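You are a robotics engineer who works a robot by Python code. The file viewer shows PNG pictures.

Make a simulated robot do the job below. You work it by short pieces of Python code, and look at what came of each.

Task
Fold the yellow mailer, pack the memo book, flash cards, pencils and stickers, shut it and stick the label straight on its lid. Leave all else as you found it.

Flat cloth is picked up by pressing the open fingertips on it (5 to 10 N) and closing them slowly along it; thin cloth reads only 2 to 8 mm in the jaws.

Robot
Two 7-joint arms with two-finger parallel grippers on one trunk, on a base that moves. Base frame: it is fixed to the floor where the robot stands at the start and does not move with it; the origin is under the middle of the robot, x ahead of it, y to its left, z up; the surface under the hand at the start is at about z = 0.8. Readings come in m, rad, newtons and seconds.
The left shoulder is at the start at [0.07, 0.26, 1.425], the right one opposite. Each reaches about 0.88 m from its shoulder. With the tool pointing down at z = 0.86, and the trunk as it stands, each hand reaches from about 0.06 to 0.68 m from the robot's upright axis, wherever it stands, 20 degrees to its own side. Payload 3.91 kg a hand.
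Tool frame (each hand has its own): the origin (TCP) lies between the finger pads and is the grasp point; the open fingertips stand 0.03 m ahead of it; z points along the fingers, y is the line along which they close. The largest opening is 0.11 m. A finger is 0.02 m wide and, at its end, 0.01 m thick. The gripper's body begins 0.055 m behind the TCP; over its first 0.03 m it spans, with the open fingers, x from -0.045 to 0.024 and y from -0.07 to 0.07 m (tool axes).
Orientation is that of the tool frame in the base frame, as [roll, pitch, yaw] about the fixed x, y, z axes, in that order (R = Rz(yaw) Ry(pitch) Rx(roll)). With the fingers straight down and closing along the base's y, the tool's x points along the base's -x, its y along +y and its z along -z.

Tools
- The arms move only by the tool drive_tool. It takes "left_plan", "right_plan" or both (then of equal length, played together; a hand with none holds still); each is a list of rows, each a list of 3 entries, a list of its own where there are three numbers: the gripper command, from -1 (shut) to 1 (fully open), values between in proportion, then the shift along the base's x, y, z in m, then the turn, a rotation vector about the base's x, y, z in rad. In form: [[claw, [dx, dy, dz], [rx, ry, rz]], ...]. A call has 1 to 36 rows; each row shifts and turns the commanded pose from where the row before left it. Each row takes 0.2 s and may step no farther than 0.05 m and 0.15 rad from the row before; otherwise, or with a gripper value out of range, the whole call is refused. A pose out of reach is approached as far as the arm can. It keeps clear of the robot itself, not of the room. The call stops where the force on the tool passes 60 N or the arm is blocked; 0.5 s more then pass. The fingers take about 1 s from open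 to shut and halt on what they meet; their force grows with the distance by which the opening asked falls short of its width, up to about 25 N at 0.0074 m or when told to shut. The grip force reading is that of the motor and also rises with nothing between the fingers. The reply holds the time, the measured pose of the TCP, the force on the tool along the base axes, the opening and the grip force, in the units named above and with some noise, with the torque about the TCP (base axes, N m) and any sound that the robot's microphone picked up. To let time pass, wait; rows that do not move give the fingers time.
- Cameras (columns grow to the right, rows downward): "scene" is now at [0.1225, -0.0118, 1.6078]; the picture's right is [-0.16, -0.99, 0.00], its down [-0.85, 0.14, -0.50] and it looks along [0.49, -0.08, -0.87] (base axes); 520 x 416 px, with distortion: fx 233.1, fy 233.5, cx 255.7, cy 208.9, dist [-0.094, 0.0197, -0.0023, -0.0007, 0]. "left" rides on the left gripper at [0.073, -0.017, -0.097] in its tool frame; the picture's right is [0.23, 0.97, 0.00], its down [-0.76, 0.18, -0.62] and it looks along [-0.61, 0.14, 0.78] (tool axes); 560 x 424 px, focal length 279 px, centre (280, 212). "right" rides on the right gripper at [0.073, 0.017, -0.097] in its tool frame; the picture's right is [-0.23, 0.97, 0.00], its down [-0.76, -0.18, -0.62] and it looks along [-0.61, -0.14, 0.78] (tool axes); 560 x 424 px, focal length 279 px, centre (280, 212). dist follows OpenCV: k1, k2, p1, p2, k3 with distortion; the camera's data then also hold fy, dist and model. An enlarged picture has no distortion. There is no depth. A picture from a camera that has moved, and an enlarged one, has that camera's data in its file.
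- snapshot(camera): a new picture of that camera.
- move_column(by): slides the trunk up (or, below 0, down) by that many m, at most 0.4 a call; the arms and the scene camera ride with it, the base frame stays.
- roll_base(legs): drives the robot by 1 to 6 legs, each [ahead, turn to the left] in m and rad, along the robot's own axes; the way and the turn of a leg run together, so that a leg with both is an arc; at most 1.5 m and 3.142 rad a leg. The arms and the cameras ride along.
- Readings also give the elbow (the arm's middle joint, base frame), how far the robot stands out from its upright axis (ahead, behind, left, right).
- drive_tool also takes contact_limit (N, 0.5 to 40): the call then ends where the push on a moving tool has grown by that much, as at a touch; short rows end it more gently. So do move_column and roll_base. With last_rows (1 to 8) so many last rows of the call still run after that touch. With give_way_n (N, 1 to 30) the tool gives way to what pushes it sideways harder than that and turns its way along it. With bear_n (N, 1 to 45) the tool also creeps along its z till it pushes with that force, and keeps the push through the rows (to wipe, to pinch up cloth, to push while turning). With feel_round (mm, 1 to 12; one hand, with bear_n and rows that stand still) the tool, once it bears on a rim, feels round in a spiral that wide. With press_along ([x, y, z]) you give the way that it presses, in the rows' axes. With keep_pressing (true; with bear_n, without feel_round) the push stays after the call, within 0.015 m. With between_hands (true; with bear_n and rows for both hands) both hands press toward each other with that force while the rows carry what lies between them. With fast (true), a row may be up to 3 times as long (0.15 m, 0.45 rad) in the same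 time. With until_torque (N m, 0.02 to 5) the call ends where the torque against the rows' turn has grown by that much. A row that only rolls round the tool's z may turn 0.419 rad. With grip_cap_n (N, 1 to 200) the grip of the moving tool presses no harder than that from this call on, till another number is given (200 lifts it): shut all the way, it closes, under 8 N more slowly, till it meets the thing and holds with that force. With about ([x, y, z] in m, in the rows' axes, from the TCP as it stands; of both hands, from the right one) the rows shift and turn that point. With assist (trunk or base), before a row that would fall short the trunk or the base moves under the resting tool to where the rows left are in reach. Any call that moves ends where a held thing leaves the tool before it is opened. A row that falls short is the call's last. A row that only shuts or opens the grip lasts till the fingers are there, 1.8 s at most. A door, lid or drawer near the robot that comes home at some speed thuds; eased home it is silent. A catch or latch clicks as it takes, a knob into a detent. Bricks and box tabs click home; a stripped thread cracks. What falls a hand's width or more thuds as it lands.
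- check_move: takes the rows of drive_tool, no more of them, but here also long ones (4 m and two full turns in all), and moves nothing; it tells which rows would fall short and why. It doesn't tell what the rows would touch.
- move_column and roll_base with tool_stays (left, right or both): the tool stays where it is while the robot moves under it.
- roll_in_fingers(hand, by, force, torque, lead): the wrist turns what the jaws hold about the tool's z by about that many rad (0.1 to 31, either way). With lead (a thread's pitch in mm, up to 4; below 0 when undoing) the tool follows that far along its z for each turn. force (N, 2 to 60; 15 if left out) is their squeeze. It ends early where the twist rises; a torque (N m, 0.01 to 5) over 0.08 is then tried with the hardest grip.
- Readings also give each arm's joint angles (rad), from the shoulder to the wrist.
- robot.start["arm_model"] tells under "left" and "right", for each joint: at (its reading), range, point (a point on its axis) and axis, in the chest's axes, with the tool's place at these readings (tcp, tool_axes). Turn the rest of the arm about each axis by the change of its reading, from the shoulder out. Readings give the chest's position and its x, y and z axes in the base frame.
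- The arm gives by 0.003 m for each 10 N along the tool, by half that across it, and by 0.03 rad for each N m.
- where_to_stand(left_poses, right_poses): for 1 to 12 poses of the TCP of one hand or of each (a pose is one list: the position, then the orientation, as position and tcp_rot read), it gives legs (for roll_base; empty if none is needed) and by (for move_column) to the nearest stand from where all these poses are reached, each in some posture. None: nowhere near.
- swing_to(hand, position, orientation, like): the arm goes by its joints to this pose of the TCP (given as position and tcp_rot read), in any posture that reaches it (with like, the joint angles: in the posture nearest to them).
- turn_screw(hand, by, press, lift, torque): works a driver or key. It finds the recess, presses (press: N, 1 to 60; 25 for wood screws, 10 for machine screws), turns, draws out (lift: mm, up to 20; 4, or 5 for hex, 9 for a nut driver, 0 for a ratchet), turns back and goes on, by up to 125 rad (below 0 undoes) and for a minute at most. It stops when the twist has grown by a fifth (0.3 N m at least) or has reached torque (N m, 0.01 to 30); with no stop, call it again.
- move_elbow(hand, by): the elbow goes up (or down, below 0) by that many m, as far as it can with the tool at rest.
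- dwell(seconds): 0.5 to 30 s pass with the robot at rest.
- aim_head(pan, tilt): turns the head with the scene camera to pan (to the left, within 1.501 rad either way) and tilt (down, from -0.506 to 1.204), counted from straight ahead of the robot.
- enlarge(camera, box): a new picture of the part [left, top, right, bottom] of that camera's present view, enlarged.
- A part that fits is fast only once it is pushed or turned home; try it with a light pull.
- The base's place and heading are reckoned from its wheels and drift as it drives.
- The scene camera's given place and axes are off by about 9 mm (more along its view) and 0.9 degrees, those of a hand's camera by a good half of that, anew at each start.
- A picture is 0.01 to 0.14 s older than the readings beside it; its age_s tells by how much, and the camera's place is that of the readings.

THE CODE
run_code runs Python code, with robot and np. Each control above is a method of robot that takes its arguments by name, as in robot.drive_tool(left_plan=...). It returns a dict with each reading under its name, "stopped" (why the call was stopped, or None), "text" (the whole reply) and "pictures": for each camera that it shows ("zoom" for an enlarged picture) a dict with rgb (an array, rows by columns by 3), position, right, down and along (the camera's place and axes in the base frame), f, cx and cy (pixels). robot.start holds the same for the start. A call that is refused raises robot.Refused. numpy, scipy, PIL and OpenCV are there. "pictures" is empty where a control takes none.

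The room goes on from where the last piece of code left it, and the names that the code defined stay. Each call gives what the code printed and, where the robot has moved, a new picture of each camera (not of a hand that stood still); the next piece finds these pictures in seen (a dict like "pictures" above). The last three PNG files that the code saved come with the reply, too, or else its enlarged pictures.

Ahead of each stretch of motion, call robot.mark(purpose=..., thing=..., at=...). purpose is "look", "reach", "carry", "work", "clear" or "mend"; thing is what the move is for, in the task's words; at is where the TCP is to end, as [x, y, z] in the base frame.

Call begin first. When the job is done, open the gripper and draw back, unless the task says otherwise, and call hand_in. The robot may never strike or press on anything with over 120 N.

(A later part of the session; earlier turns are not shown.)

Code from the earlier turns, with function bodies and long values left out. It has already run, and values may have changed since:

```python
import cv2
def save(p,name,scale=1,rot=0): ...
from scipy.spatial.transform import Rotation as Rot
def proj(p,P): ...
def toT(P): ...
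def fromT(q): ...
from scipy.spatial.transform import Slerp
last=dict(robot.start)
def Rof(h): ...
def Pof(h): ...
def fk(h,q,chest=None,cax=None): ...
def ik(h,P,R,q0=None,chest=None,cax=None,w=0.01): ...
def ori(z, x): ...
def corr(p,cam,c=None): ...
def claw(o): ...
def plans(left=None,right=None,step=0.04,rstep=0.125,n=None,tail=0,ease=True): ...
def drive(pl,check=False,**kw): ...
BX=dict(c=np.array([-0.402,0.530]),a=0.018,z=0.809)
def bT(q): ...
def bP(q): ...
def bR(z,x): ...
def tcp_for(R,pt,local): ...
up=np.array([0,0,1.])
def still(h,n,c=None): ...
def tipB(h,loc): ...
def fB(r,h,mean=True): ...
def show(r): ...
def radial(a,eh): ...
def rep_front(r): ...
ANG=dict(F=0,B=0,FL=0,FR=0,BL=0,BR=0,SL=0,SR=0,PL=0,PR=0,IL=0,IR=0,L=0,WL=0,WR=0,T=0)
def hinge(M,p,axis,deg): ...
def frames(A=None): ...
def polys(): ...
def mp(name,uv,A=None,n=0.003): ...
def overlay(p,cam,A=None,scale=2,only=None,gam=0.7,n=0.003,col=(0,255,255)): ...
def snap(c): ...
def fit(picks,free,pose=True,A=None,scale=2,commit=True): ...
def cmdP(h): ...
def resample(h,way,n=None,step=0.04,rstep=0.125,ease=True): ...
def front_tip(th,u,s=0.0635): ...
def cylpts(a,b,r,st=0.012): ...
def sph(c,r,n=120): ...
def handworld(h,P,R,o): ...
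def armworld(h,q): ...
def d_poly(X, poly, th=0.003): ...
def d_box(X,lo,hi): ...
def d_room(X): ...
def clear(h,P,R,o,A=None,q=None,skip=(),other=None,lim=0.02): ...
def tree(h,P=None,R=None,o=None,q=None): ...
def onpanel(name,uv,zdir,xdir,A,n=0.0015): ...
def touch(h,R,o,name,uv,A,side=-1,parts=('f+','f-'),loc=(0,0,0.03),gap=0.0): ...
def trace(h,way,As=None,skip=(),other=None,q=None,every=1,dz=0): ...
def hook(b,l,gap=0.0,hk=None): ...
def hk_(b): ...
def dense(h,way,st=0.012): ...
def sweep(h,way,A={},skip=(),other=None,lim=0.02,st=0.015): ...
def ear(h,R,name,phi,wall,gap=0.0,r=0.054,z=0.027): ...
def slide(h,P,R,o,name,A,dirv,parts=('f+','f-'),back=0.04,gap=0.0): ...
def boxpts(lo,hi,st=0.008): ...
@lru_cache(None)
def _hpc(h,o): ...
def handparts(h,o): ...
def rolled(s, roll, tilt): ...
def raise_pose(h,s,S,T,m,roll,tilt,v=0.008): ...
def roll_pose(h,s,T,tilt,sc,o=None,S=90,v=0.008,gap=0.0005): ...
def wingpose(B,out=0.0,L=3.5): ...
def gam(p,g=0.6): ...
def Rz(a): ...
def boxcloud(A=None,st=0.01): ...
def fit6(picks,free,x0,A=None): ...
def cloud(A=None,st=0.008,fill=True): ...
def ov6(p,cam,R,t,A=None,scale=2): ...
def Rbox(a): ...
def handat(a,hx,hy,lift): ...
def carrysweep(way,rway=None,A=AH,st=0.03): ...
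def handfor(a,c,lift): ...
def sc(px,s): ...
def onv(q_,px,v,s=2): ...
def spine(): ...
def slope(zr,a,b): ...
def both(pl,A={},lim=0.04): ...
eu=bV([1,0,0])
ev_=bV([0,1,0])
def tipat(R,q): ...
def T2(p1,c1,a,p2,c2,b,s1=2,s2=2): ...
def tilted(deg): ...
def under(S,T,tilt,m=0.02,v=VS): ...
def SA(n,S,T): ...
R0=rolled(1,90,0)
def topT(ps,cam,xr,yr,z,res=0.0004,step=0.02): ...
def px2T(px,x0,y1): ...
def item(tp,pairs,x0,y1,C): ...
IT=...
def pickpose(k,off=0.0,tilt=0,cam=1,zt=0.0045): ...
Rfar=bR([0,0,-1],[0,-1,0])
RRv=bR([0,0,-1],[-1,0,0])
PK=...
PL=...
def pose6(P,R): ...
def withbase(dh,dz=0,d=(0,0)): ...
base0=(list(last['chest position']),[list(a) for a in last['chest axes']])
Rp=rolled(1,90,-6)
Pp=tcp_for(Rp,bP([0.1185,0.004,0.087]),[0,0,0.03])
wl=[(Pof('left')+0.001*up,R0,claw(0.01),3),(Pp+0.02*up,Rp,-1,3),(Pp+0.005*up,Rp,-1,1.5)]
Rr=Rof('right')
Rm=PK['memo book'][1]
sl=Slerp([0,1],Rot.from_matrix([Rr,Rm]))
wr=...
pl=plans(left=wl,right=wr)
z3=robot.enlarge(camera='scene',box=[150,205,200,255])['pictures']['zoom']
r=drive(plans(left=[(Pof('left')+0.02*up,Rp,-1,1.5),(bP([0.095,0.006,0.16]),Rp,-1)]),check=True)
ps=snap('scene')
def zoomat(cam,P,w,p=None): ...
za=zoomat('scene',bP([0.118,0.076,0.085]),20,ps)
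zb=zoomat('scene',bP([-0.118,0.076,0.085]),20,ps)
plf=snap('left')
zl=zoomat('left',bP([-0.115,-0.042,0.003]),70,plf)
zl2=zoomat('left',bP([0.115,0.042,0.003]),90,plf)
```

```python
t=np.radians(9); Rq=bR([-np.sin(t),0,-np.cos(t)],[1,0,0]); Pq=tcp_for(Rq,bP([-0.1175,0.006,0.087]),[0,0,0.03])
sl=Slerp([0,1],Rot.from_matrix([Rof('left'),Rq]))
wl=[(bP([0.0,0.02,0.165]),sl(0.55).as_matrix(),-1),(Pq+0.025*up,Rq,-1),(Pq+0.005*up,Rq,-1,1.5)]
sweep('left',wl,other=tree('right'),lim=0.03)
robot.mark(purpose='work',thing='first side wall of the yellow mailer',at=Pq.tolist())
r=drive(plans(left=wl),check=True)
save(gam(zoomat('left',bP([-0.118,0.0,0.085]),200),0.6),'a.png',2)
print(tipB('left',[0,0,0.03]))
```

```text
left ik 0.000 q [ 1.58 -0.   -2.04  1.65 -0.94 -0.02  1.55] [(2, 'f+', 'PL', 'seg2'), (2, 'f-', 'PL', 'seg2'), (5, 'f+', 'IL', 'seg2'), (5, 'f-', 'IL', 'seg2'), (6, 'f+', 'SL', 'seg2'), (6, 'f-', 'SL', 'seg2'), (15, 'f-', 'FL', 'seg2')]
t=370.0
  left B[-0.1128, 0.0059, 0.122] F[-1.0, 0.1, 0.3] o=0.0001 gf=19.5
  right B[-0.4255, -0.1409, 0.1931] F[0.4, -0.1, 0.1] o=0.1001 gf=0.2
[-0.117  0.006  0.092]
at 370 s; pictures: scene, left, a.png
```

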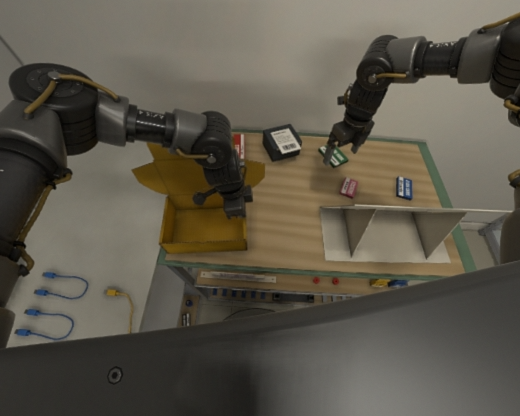

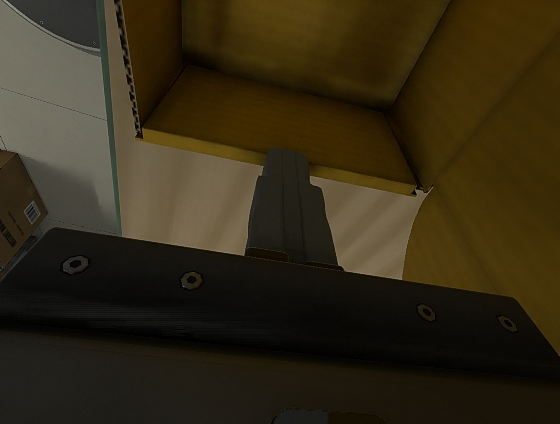

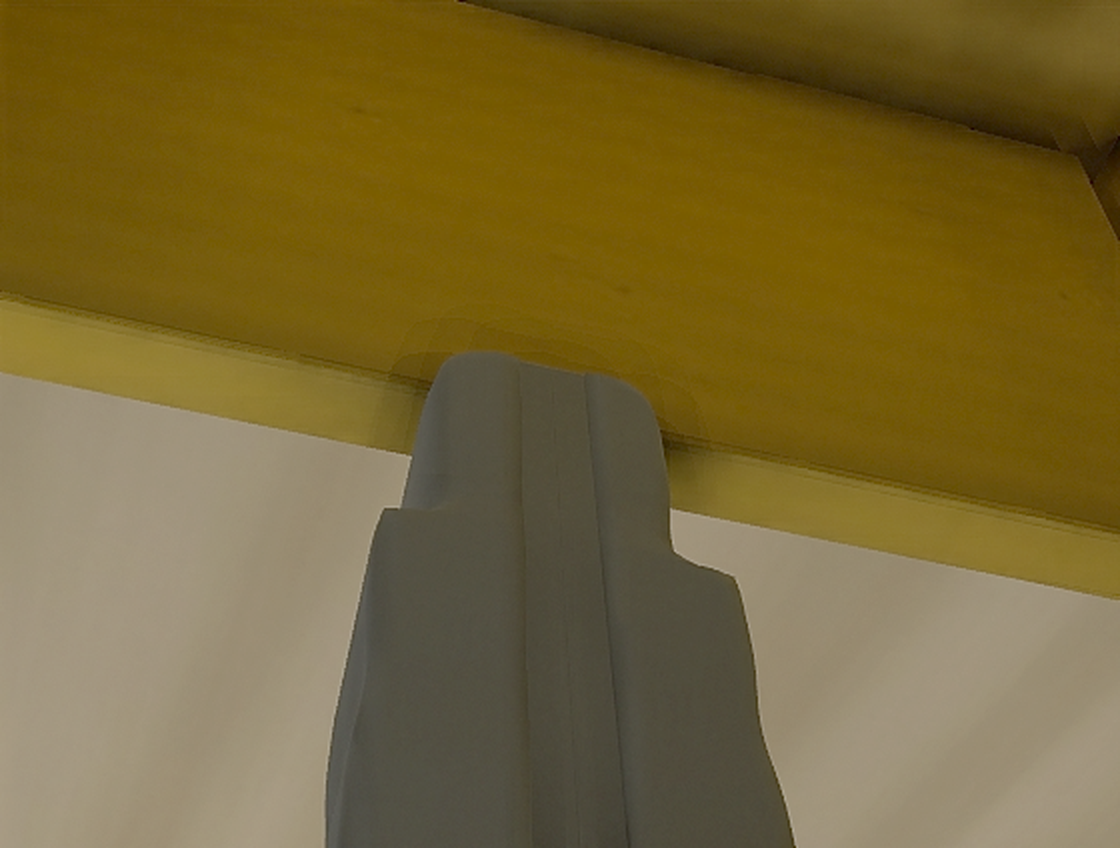

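```python
save(gam(zoomat('left',bP([-0.115,-0.042,0.003]),80),0.45),'b.png',2)
r=drive({'left_plan':[[-1,(0.002*(Rq[:,2]-up)/2).tolist(),[0,0,0]]]*12},contact_limit=40)
print(tipB('left',[0,0,0.03]))
save(gam(zoomat('left',bP([-0.115,-0.042,0.003]),80),0.45),'a.png',2)
```

```text
t=372.6
  left B[-0.1149, 0.0066, 0.1145] F[2.4, 1.6, 40.2] o=0.0001 gf=19.6
  right B[-0.4262, -0.1367, 0.1937] F[-0.4, 0.3, 0.4] o=0.1001 gf=0.1
[-0.12   0.006  0.085]
at 373 s; pictures: scene, left, b.png, a.png
```

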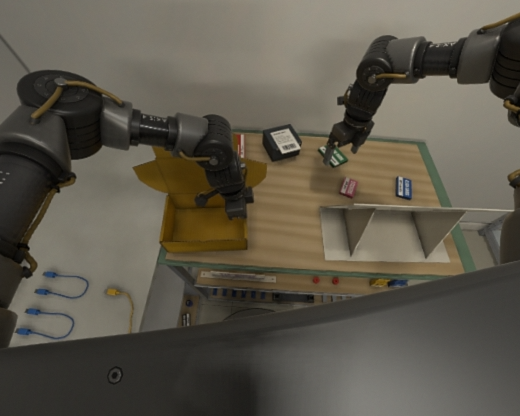

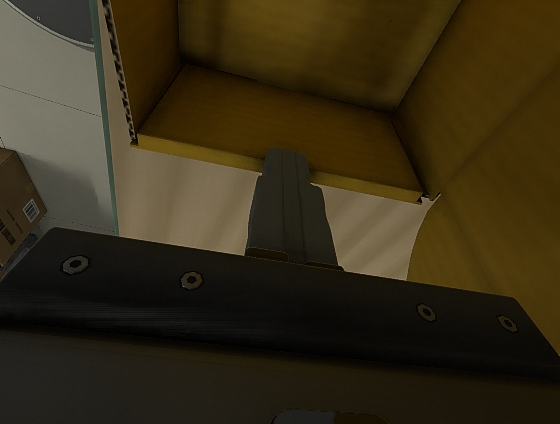

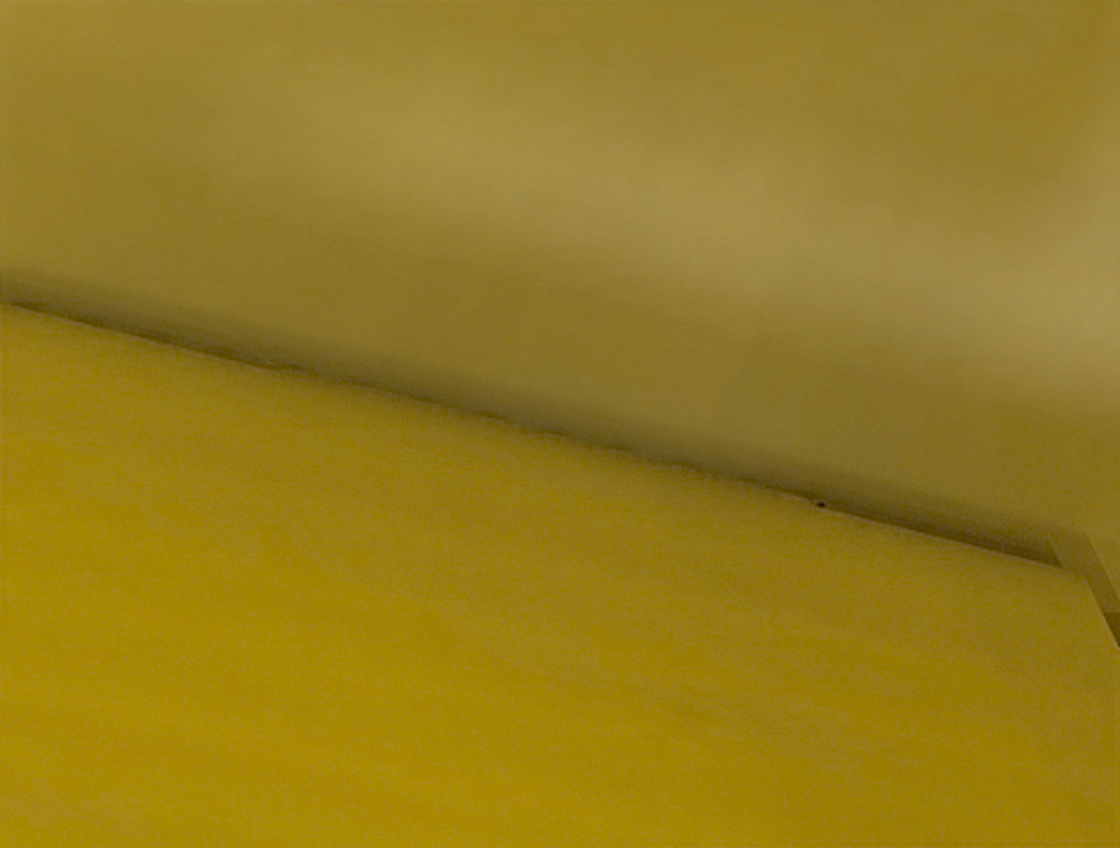

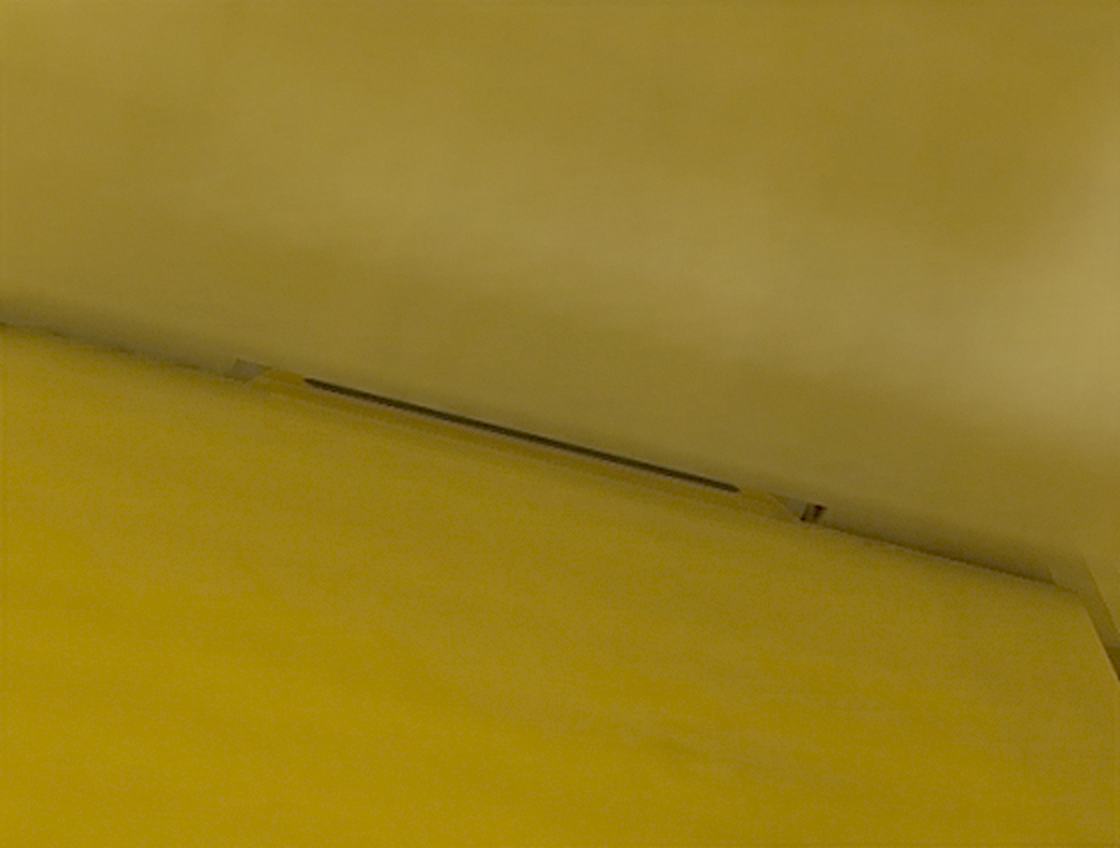

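```python
r=drive({'left_plan':[[-1,(0.001*eu).tolist(),[0,0,0]]]*4+still('left',4)})
print(tipB('left',[0,0,0.03]))
save(gam(zoomat('left',bP([-0.115,-0.042,0.003]),80),0.45),'a.png',2)
r=show(robot.dwell(seconds=8))
r=drive({'left_plan':[[-1,[0,0,0.003],[0,0,0]]]*6+still('left',2)})
save(gam(zoomat('left',bP([-0.115,-0.042,0.003]),80),0.45),'b.png',2)
save(gam(zoomat('left',bP([-0.115,0.042,0.003]),80),0.45),'c.png',2)
```

```text
t=374.3
  left B[-0.1124, 0.0078, 0.1148] F[0.0, -0.2, 37.8] o=0.0001 gf=19.5
  right B[-0.4256, -0.1374, 0.194] F[0.3, -0.3, -0.0] o=0.1001 gf=0.1
[-0.117  0.007  0.085]
t=382.3
  left B[-0.1124, 0.0078, 0.1148] F[-0.2, -0.4, 37.2] o=0.0001 gf=19.8
  right B[-0.4254, -0.1374, 0.1941] F[0.1, -0.0, -0.0] o=0.1001 gf=0.0
t=384.0
  left B[-0.1082, 0.0053, 0.115] F[0.4, -0.2, 0.3] o=0.0001 gf=19.1
  right B[-0.4264, -0.1404, 0.1932] F[0.0, 0.1, 0.6] o=0.1001 gf=0.0
at 384 s; pictures: scene, left, a.png, b.png, c.png
```

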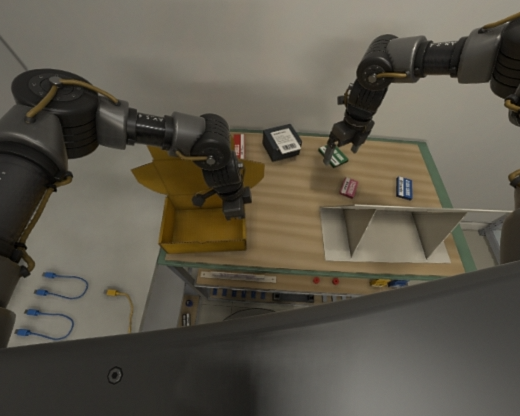

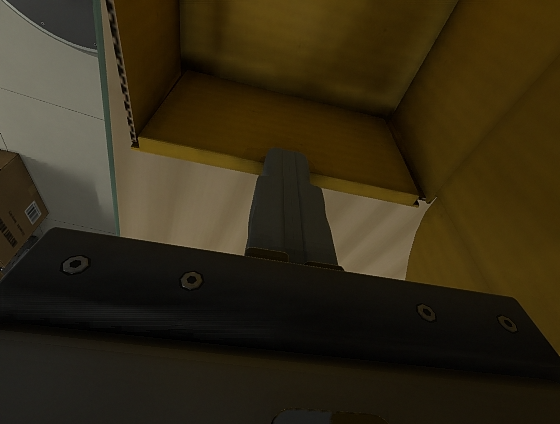

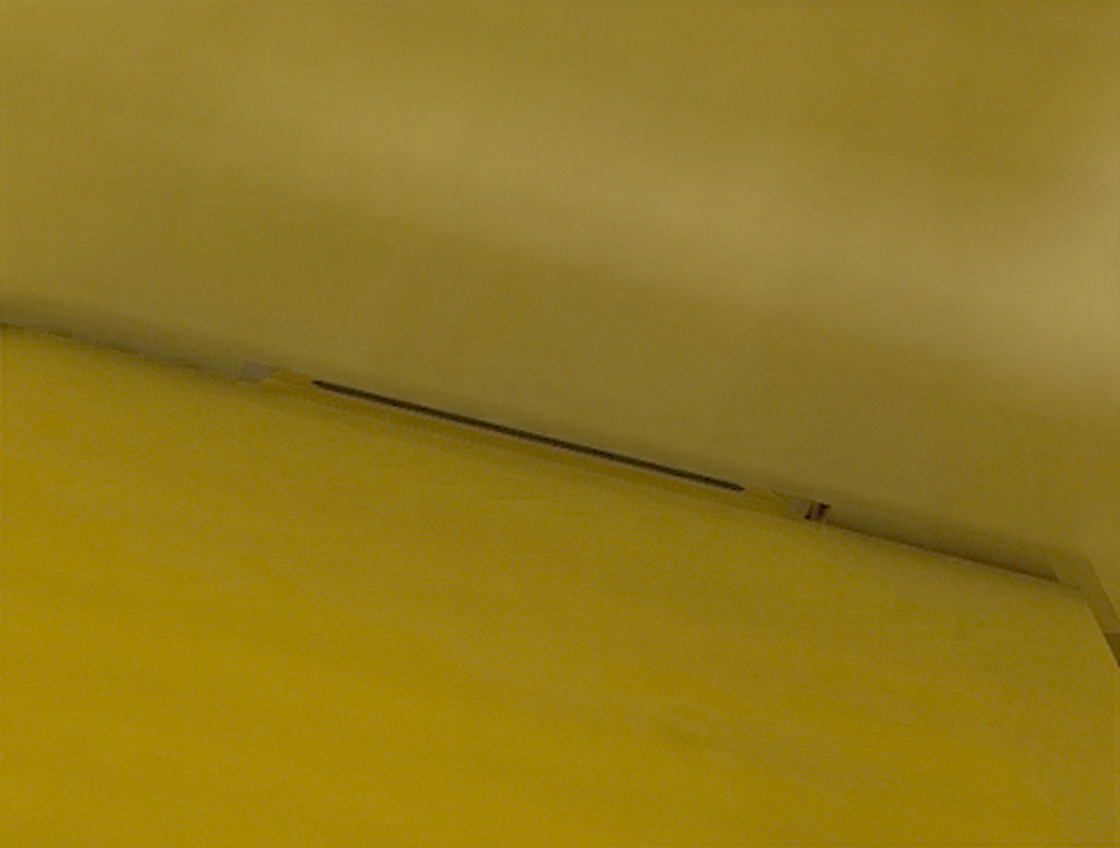

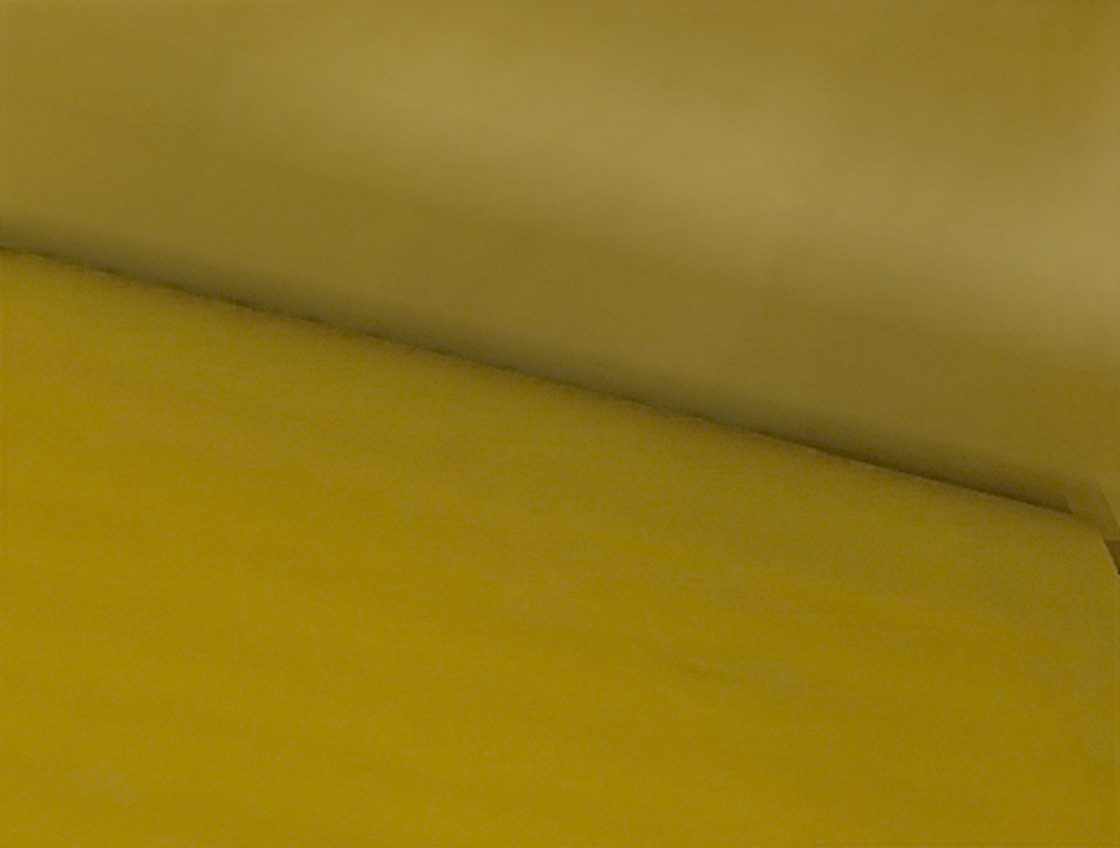

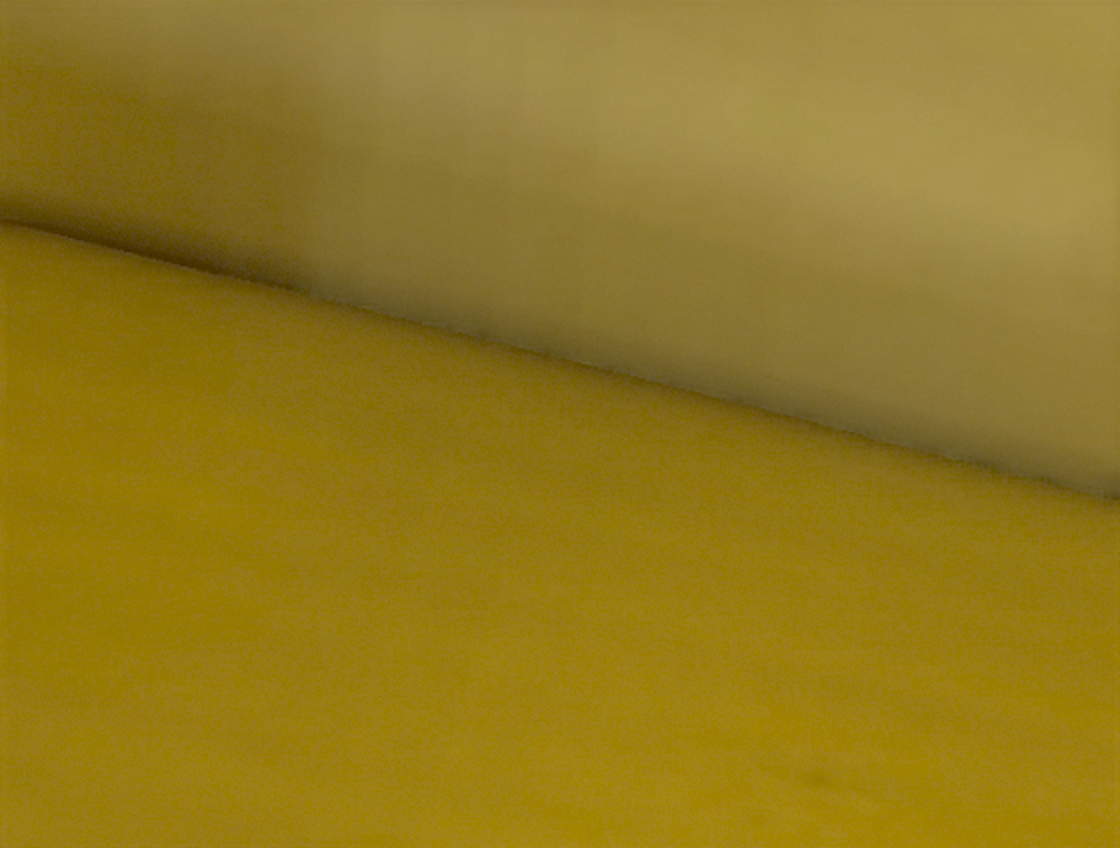

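```python
RLv=bR([0,0,-1],[1,0,0])
robot.mark(purpose='clear',thing='yellow mailer',at=bP([0.16,0.07,0.2]).tolist())
r=drive(plans(left=[(Pof('left')+0.025*up,Rq,-1),(bP([-0.03,0.04,0.185]),RLv,-1),(bP([0.16,0.07,0.2]),RLv,claw(0.03))]),check=True)
robot.mark(purpose='reach',thing='memo book',at=PK['memo book'][0].tolist())
r=show(robot.roll_base(legs=[[0,0.57]],tool_stays='right'))
print(last['robot x, y, heading'],last['right_joint angles'],toT(last['right_elbow']))
```

```text
t=386.3
  left B[0.1584, 0.0715, 0.1995] F[-0.5, 0.3, 0.1] o=0.0303 gf=0.1
  right B[-0.4261, -0.14, 0.1928] F[0.8, -0.1, -0.2] o=0.1001 gf=0.0
t=391.4
  left B[0.3202, 0.2833, 0.1982] F[-0.1, -0.5, 0.2] o=0.0303 gf=0.1
  right B[-0.4356, -0.135, 0.1929] F[-0.1, -0.9, 0.5] o=0.1001 gf=0.0
[0.1515, 0.2175, 0.121] [2.021, 1.665, -2.15, 1.932, -1.457, -0.087, -1.045] [0.164 0.475 1.299]
at 391 s; pictures: scene, right, left
```

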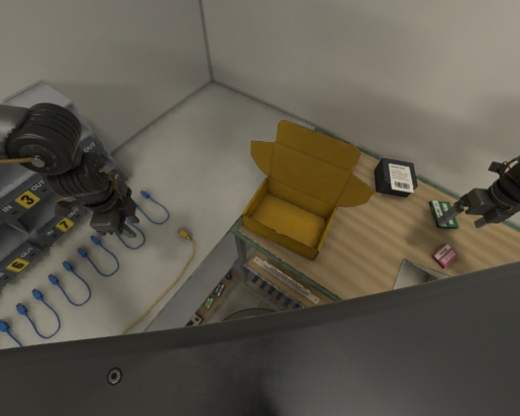

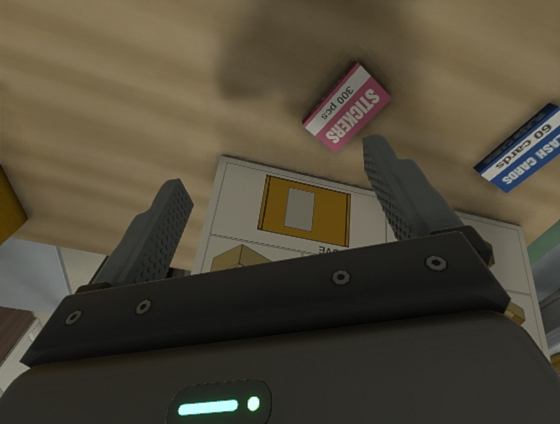

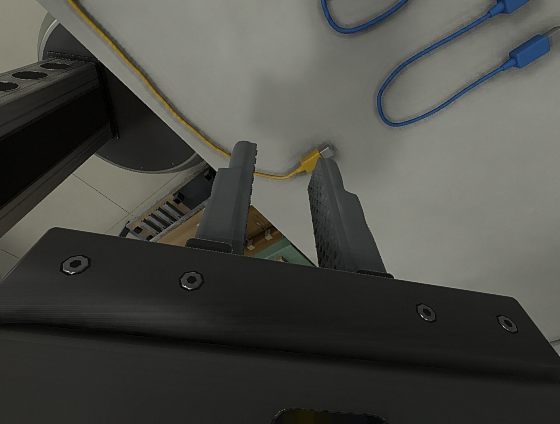

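```python
Pm,Rm=pickpose('memo book',0.012)
r=drive(plans(right=[(Pm+0.07*up,Rm,claw(0.1))]),check=True)
pr=snap('right')
def itemov(p,cam,k,scale=2,im=None):
    v=IT[k]; a=v['a']; e1=np.array([np.cos(a),np.sin(a)]); e2=np.array([-e1[1],e1[0]])
    im=cv2.resize(gam(p,0.7),None,fx=scale,fy=scale,interpolation=cv2.INTER_CUBIC) if im is None else im
    for z in (0,v['h']):
        X=np.array([fromT([*(v['c']+s*e1*v['w']/2+t*e2*v['l']/2),0.809+z]) for s,t in ((-1,-1),(1,-1),(1,1),(-1,1))])
        uv,_=proj(corr(p,cam),X); cv2.polylines(im,[(((uv+0.5)*scale-0.5)*16).astype(np.int32)],True,(0,255,255),1,cv2.LINE_AA,4)
    return im
save(itemov(pr,'right','memo book'),'a.png')
zs=robot.enlarge(camera='scene',box=[220,110,400,270])['pictures']['zoom']; save(overlay(zs,'scene'),'c.png')
```

```text
t=393.1
  left B[0.3208, 0.2831, 0.1979] F[0.5, 0.2, -0.2] o=0.0303 gf=0.1
  right B[-0.4936, -0.2835, 0.1056] F[-0.0, 0.0, -0.5] o=0.1001 gf=0.0
at 393 s; pictures: scene, right, a.png, c.png
```

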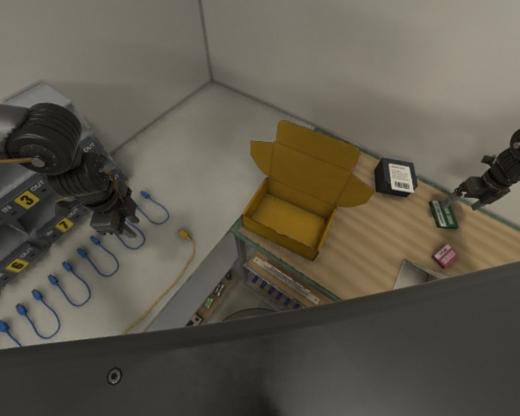

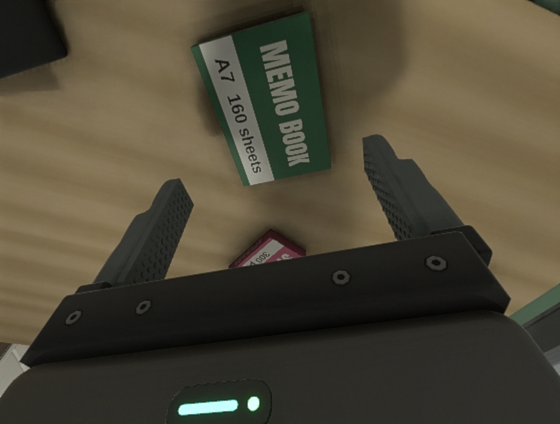

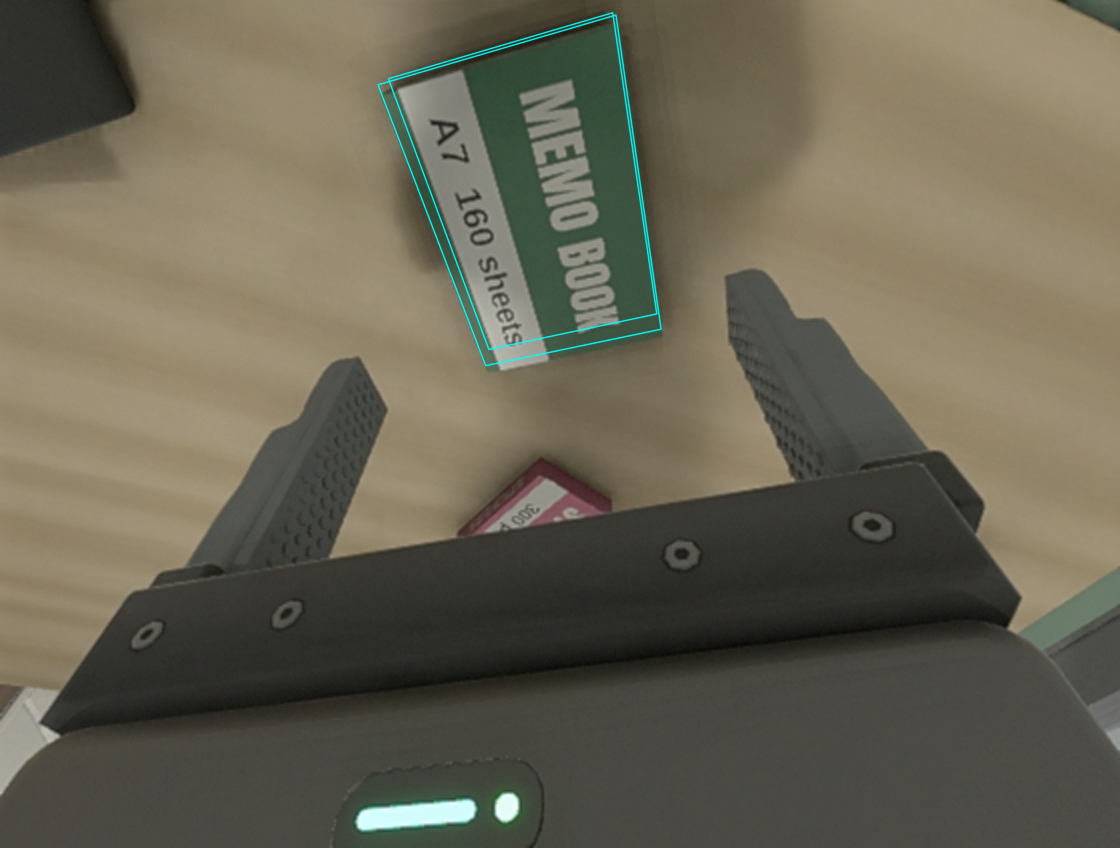

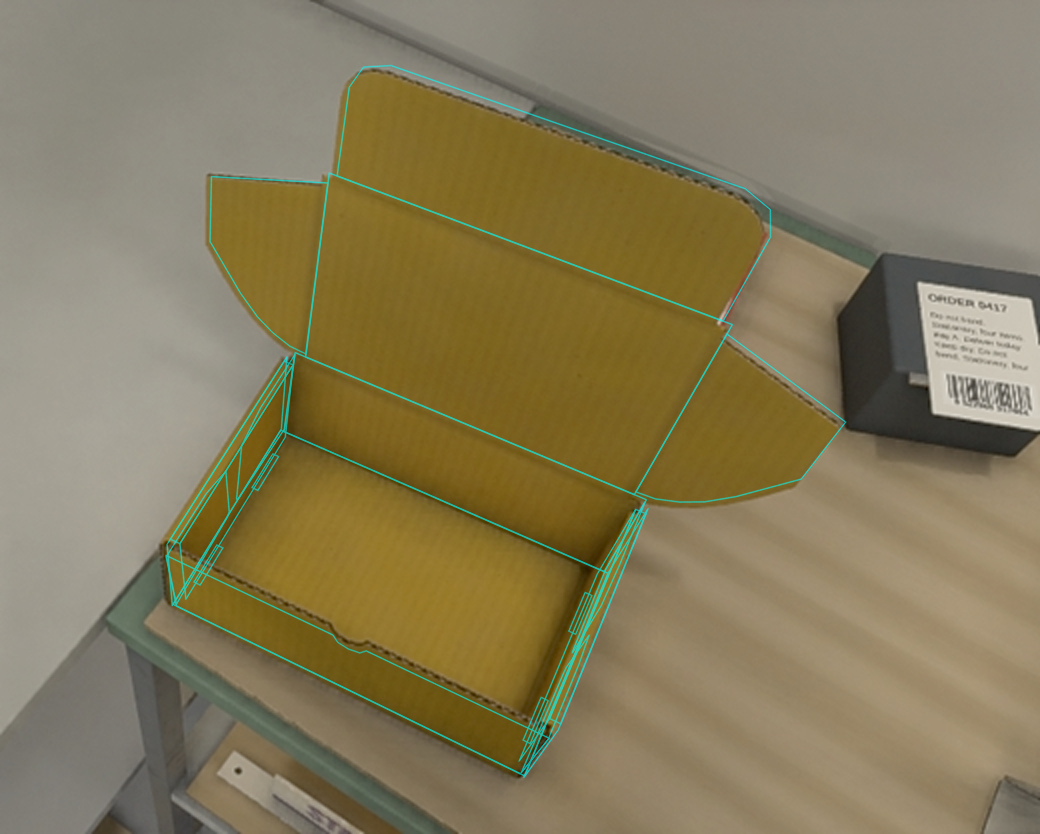

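```python
ANG.update(F=88.5,B=86); BX['c']=bT([0.0015,0,0])[:2]
def shiftitem(k,d1,d2):
    a=IT[k]['a']; IT[k]['c']=IT[k]['c']+d1*np.array([np.cos(a),np.sin(a)])+d2*np.array([-np.sin(a),np.cos(a)])
shiftitem('memo book',0.001,-0.003)
Pm,Rm=pickpose('memo book',0.018)
r=drive(plans(right=[(Pm+0.02*up,Rm,claw(0.095)),(Pm,Rm,claw(0.09),1.5)]),check=True)
r=drive({'right_plan':still('right',1,-1)},grip_cap_n=15)
Pd=bP([0.044,0.028,0.0375]); Rfar=bR([0,0,-1],[0,-1,0])
def mix(Ra,Rb_,t): return Slerp([0,1],Rot.from_matrix([Ra,Rb_]))(t).as_matrix()
wr=[(Pm+0.03*up,Rm,-1,1.5),(fromT([0.0,0.71,0.95]),mix(Rm,Rfar,0.2)),(fromT([-0.13,0.56,0.965]),mix(Rm,Rfar,0.7)),(fromT([-0.22,0.43,0.965]),Rfar),(Pd+0.11*up-0.05*eu+0.006*ev_,Rfar),(Pd+0.085*up,Rfar)]
sweep('right',wr,lim=0.025)
robot.mark(purpose='carry',thing='memo book',at=Pd.tolist())
r=drive(plans(right=wr),check=True)
pr=snap('right'); save(overlay(pr,'right'),'a.png'); print(toT(last['right_elbow']))
zs=robot.enlarge(camera='scene',box=[220,110,400,270])['pictures']['zoom']; save(overlay(zs,'scene'),'c.png')
```

```text
t=394.8
  left B[0.3192, 0.2832, 0.1979] F[-0.6, 0.1, -1.2] o=0.0303 gf=0.0
  right B[-0.4974, -0.276, 0.0345] F[-0.0, 0.2, 0.2] o=0.0900 gf=0.1
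t=395.8
  left B[0.3191, 0.2834, 0.198] F[0.4, 0.3, 0.2] o=0.0303 gf=0.0
  right B[-0.497, -0.2762, 0.0341] F[0.0, 0.3, 0.1] o=0.0736 gf=14.3
right ik 0.029 q [ 1.73  0.14 -2.31  1.86 -0.84 -0.04  0.72] [(12, 'cam', 'L', 'seg5'), (13, 'cam', 'T', 'seg5')]
t=400.5
  left B[0.319, 0.2833, 0.1981] F[-0.7, -0.0, -0.7] o=0.0303 gf=0.0
  right B[0.0415, 0.0258, 0.12] F[-0.3, 0.2, -0.9] o=0.0736 gf=14.7
[-0.321  0.541  1.308]
at 400 s; pictures: scene, right, a.png, c.png
```

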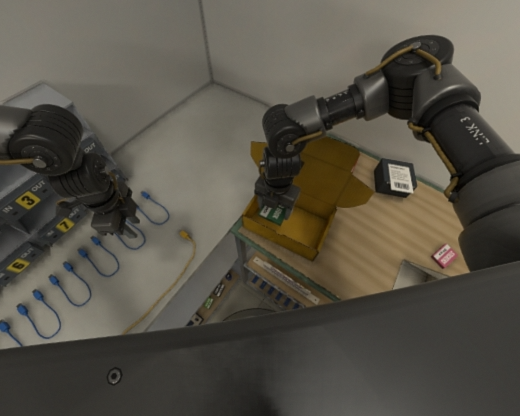

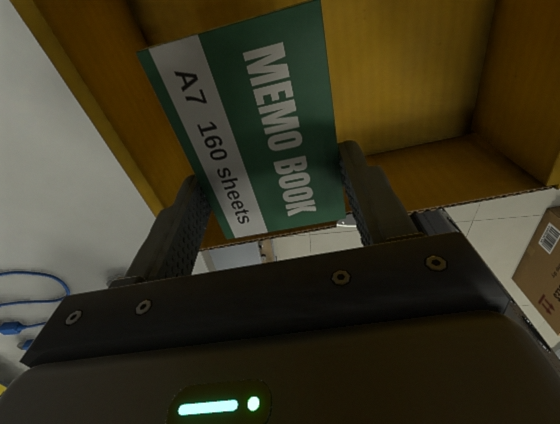

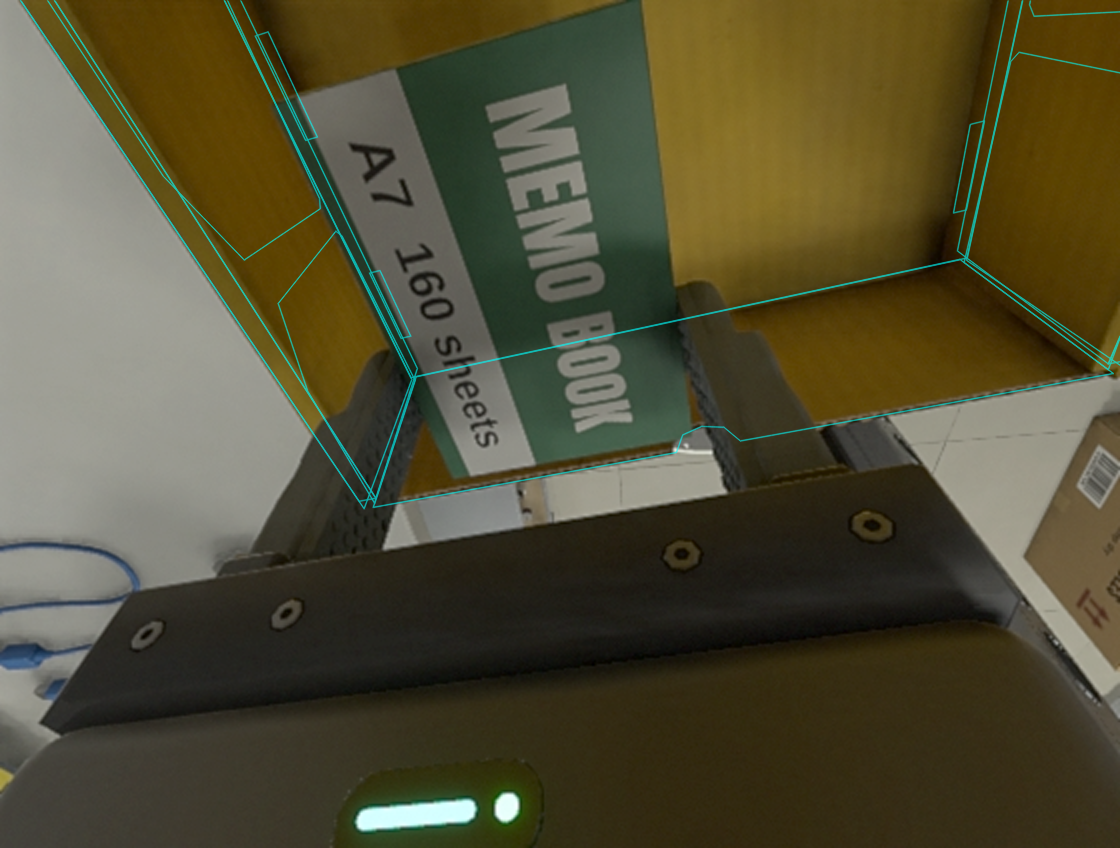

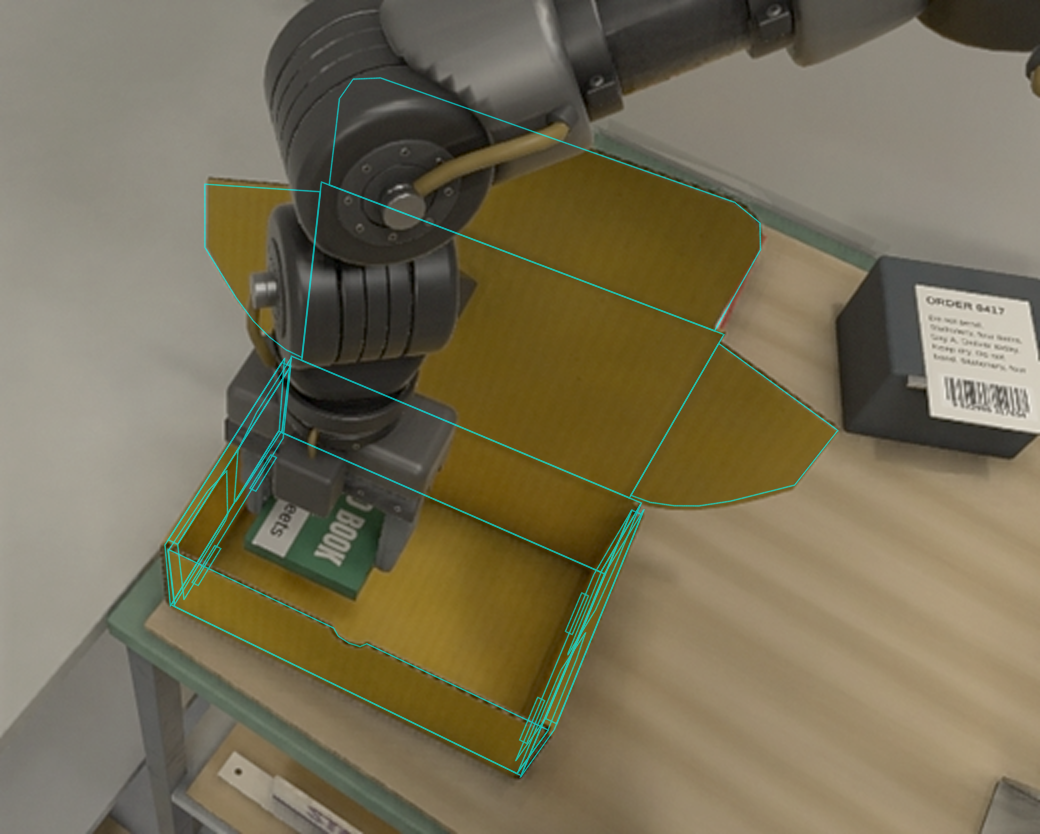

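```python
BX['c']=bT([0.002,0,0])[:2]; Pd=bP([0.043,0.028,0.0368])
def setdown(Pd,R,o):
    r=drive(plans(right=[(Pd+0.006*up,R,-1,3)]),check=True)
    r=drive({'right_plan':[[-1,((Pd-0.004*up-cmdP('right'))/4).tolist(),[0,0,0]]]*4},contact_limit=3)
    r=drive({'right_plan':still('right',3,claw(o))})
setdown(Pd,Rfar,0.086)
Pc,Rc=pickpose('flash cards',0.012)
back=[(Pd+0.075*up,Rfar,claw(0.086)),(Pd+0.12*up-0.04*eu+0.006*ev_,Rfar),(fromT([-0.22,0.43,0.965]),Rfar),(fromT([-0.12,0.56,0.965]),mix(Rfar,Rc,0.3)),(fromT([0.03,0.62,0.955]),mix(Rfar,Rc,0.7)),(Pc+0.09*up+fromT([-0.04,0.005,0])-fromT([0,0,0]),Rc),(Pc+0.06*up,Rc,claw(0.08))]
sweep('right',back,lim=0.025,skip=('base',))
robot.mark(purpose='reach',thing='flash cards',at=Pc.tolist())
r=drive(plans(right=back),check=True)
pr=snap('right'); save(itemov(pr,'right','flash cards'),'a.png')
```

```text
t=401.7
  left B[0.3172, 0.2834, 0.1982] F[-0.3, 0.4, -1.7] o=0.0303 gf=0.1
  right B[0.0466, 0.0312, 0.0454] F[-0.2, 0.7, -0.6] o=0.0736 gf=15.2
t=403.2 STOP: stopped in row 4 (right hand): the force on the tool changed by as much as was asked; the commanded pose now lies on the row's line, as far along as t
  left B[0.3172, 0.2835, 0.1979] F[0.6, 0.3, -1.1] o=0.0303 gf=0.2
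  right B[0.0429, 0.0301, 0.0363] F[0.6, 0.3, 0.2] o=0.0736 gf=14.9
t=404.2
  left B[0.3172, 0.2834, 0.198] F[0.1, 0.0, -0.2] o=0.0303 gf=0.0
  right B[0.0428, 0.0288, 0.0368] F[0.0, -0.2, 0.2] o=0.0866 gf=0.1
right ik 0.027 q [ 2.07  1.91 -2.35  0.99 -1.23  0.03 -1.4 ] [(11, 'cam', 'L', 'seg0'), (11, 'f-', 'IR', 'seg0'), (12, 'f-', 'PR', 'seg0'), (15, 'cam', 'T', 'seg1')]
t=409.8
  left B[0.317, 0.2831, 0.1981] F[-0.6, -0.5, 0.3] o=0.0303 gf=0.1
  right B[-0.7239, -0.1107, 0.0934] F[-0.4, 1.1, 0.2] o=0.0805 gf=0.1
at 410 s; pictures: scene, right, a.png
```

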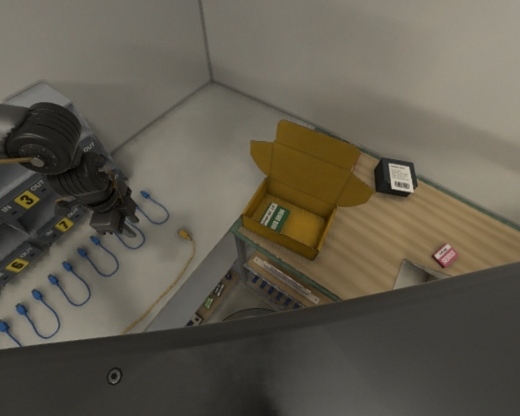

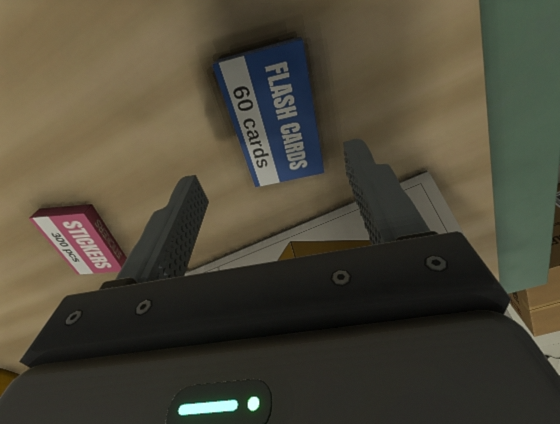

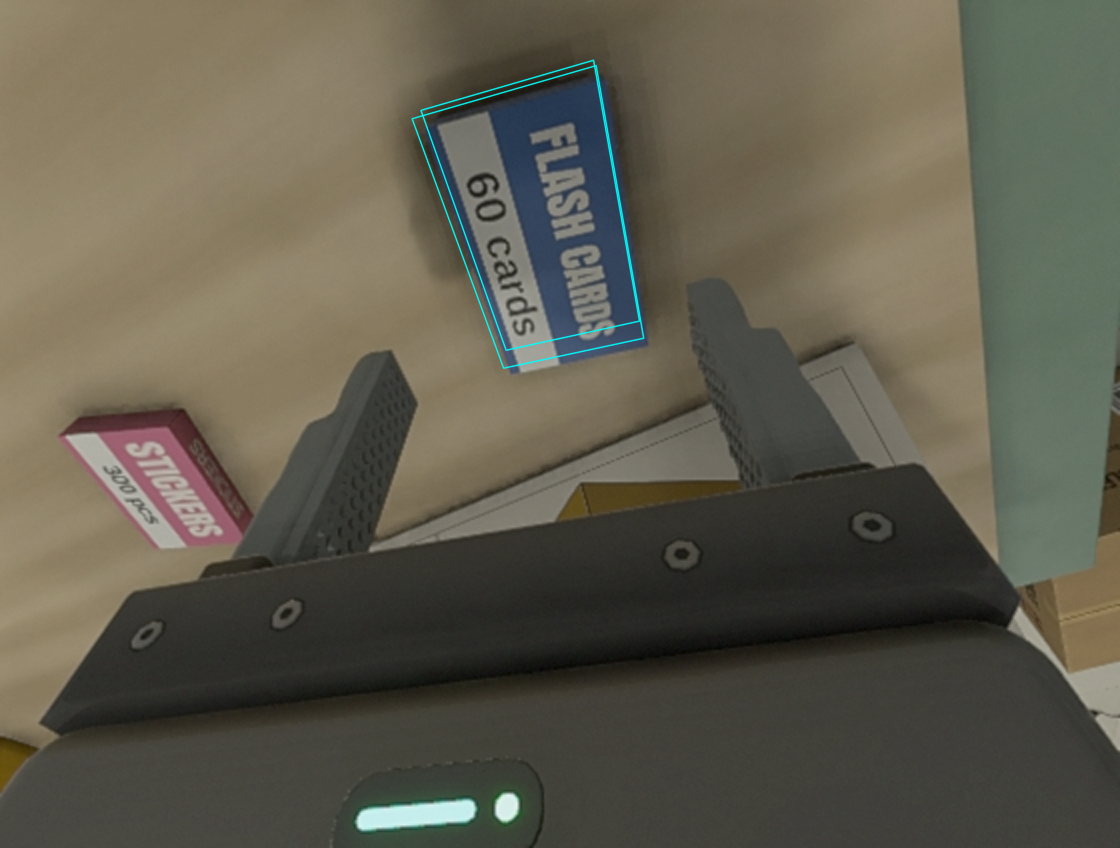

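```python
shiftitem('flash cards',0.002,-0.003); shiftitem('stickers',0.002,-0.002); shiftitem('pencils',0.0,-0.003)
Pc,Rc=pickpose('flash cards',0.018)
r=drive(plans(right=[(Pc+0.02*up,Rc,claw(0.078)),(Pc,Rc,claw(0.072),1.5)]),check=True)
r=drive({'right_plan':still('right',1,-1)})
Pd=bP([-0.051,0.029,0.0368])
wr=[(Pc+0.03*up,Rc,-1,1.5),(fromT([0.20,0.625,0.935]),Rc),(fromT([0.03,0.62,0.96]),mix(Rfar,Rc,0.7)),(fromT([-0.12,0.56,0.965]),mix(Rfar,Rc,0.3)),(fromT([-0.22,0.43,0.965]),Rfar),(Pd+0.115*up-0.04*eu+0.006*ev_,Rfar),(Pd+0.085*up,Rfar)]
sweep('right',wr,lim=0.025)
robot.mark(purpose='carry',thing='flash cards',at=Pd.tolist())
r=drive(plans(right=wr),check=True)
pr=snap('right'); save(overlay(pr,'right'),'a.png'); print(toT(last['right_elbow']))
```

```text
t=411.6
  left B[0.3169, 0.2832, 0.1981] F[-1.1, -1.2, 0.7] o=0.0303 gf=0.1
  right B[-0.7235, -0.096, 0.036] F[-0.1, -0.3, 0.9] o=0.0722 gf=0.1
t=412.6
  left B[0.3169, 0.2832, 0.198] F[-0.1, 0.0, -0.0] o=0.0303 gf=0.0
  right B[-0.724, -0.0961, 0.0362] F[0.1, 0.2, 0.2] o=0.0545 gf=13.9
right ik 0.027 q [ 1.74  0.32 -2.38  2.12 -0.83 -0.22  0.72] [(13, 'cam', 'L', 'seg6'), (14, 'cam', 'T', 'seg6')]
CHECK: right hand would fall short: row 17 (row 17: joint 3, 4 at its end (1 is at the shoulder); short by 0.015 m and 0.017 rad; another posture of the arm reaches the last pose; with assist the robot looks for a place from which the rows are in reach)
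Traceback (most recent call last):
  File "code153", line 10, in <module>
    r=drive(plans(right=wr),check=True)
  File "code20", line 32, in drive
    print('CHECK:',t); raise RuntimeError('not in reach')
                       ^^^^^^^^^^^^^^^^^^^^^^^^^^^^^^^^^^
RuntimeError: not in reach
at 413 s; pictures: scene, right
```

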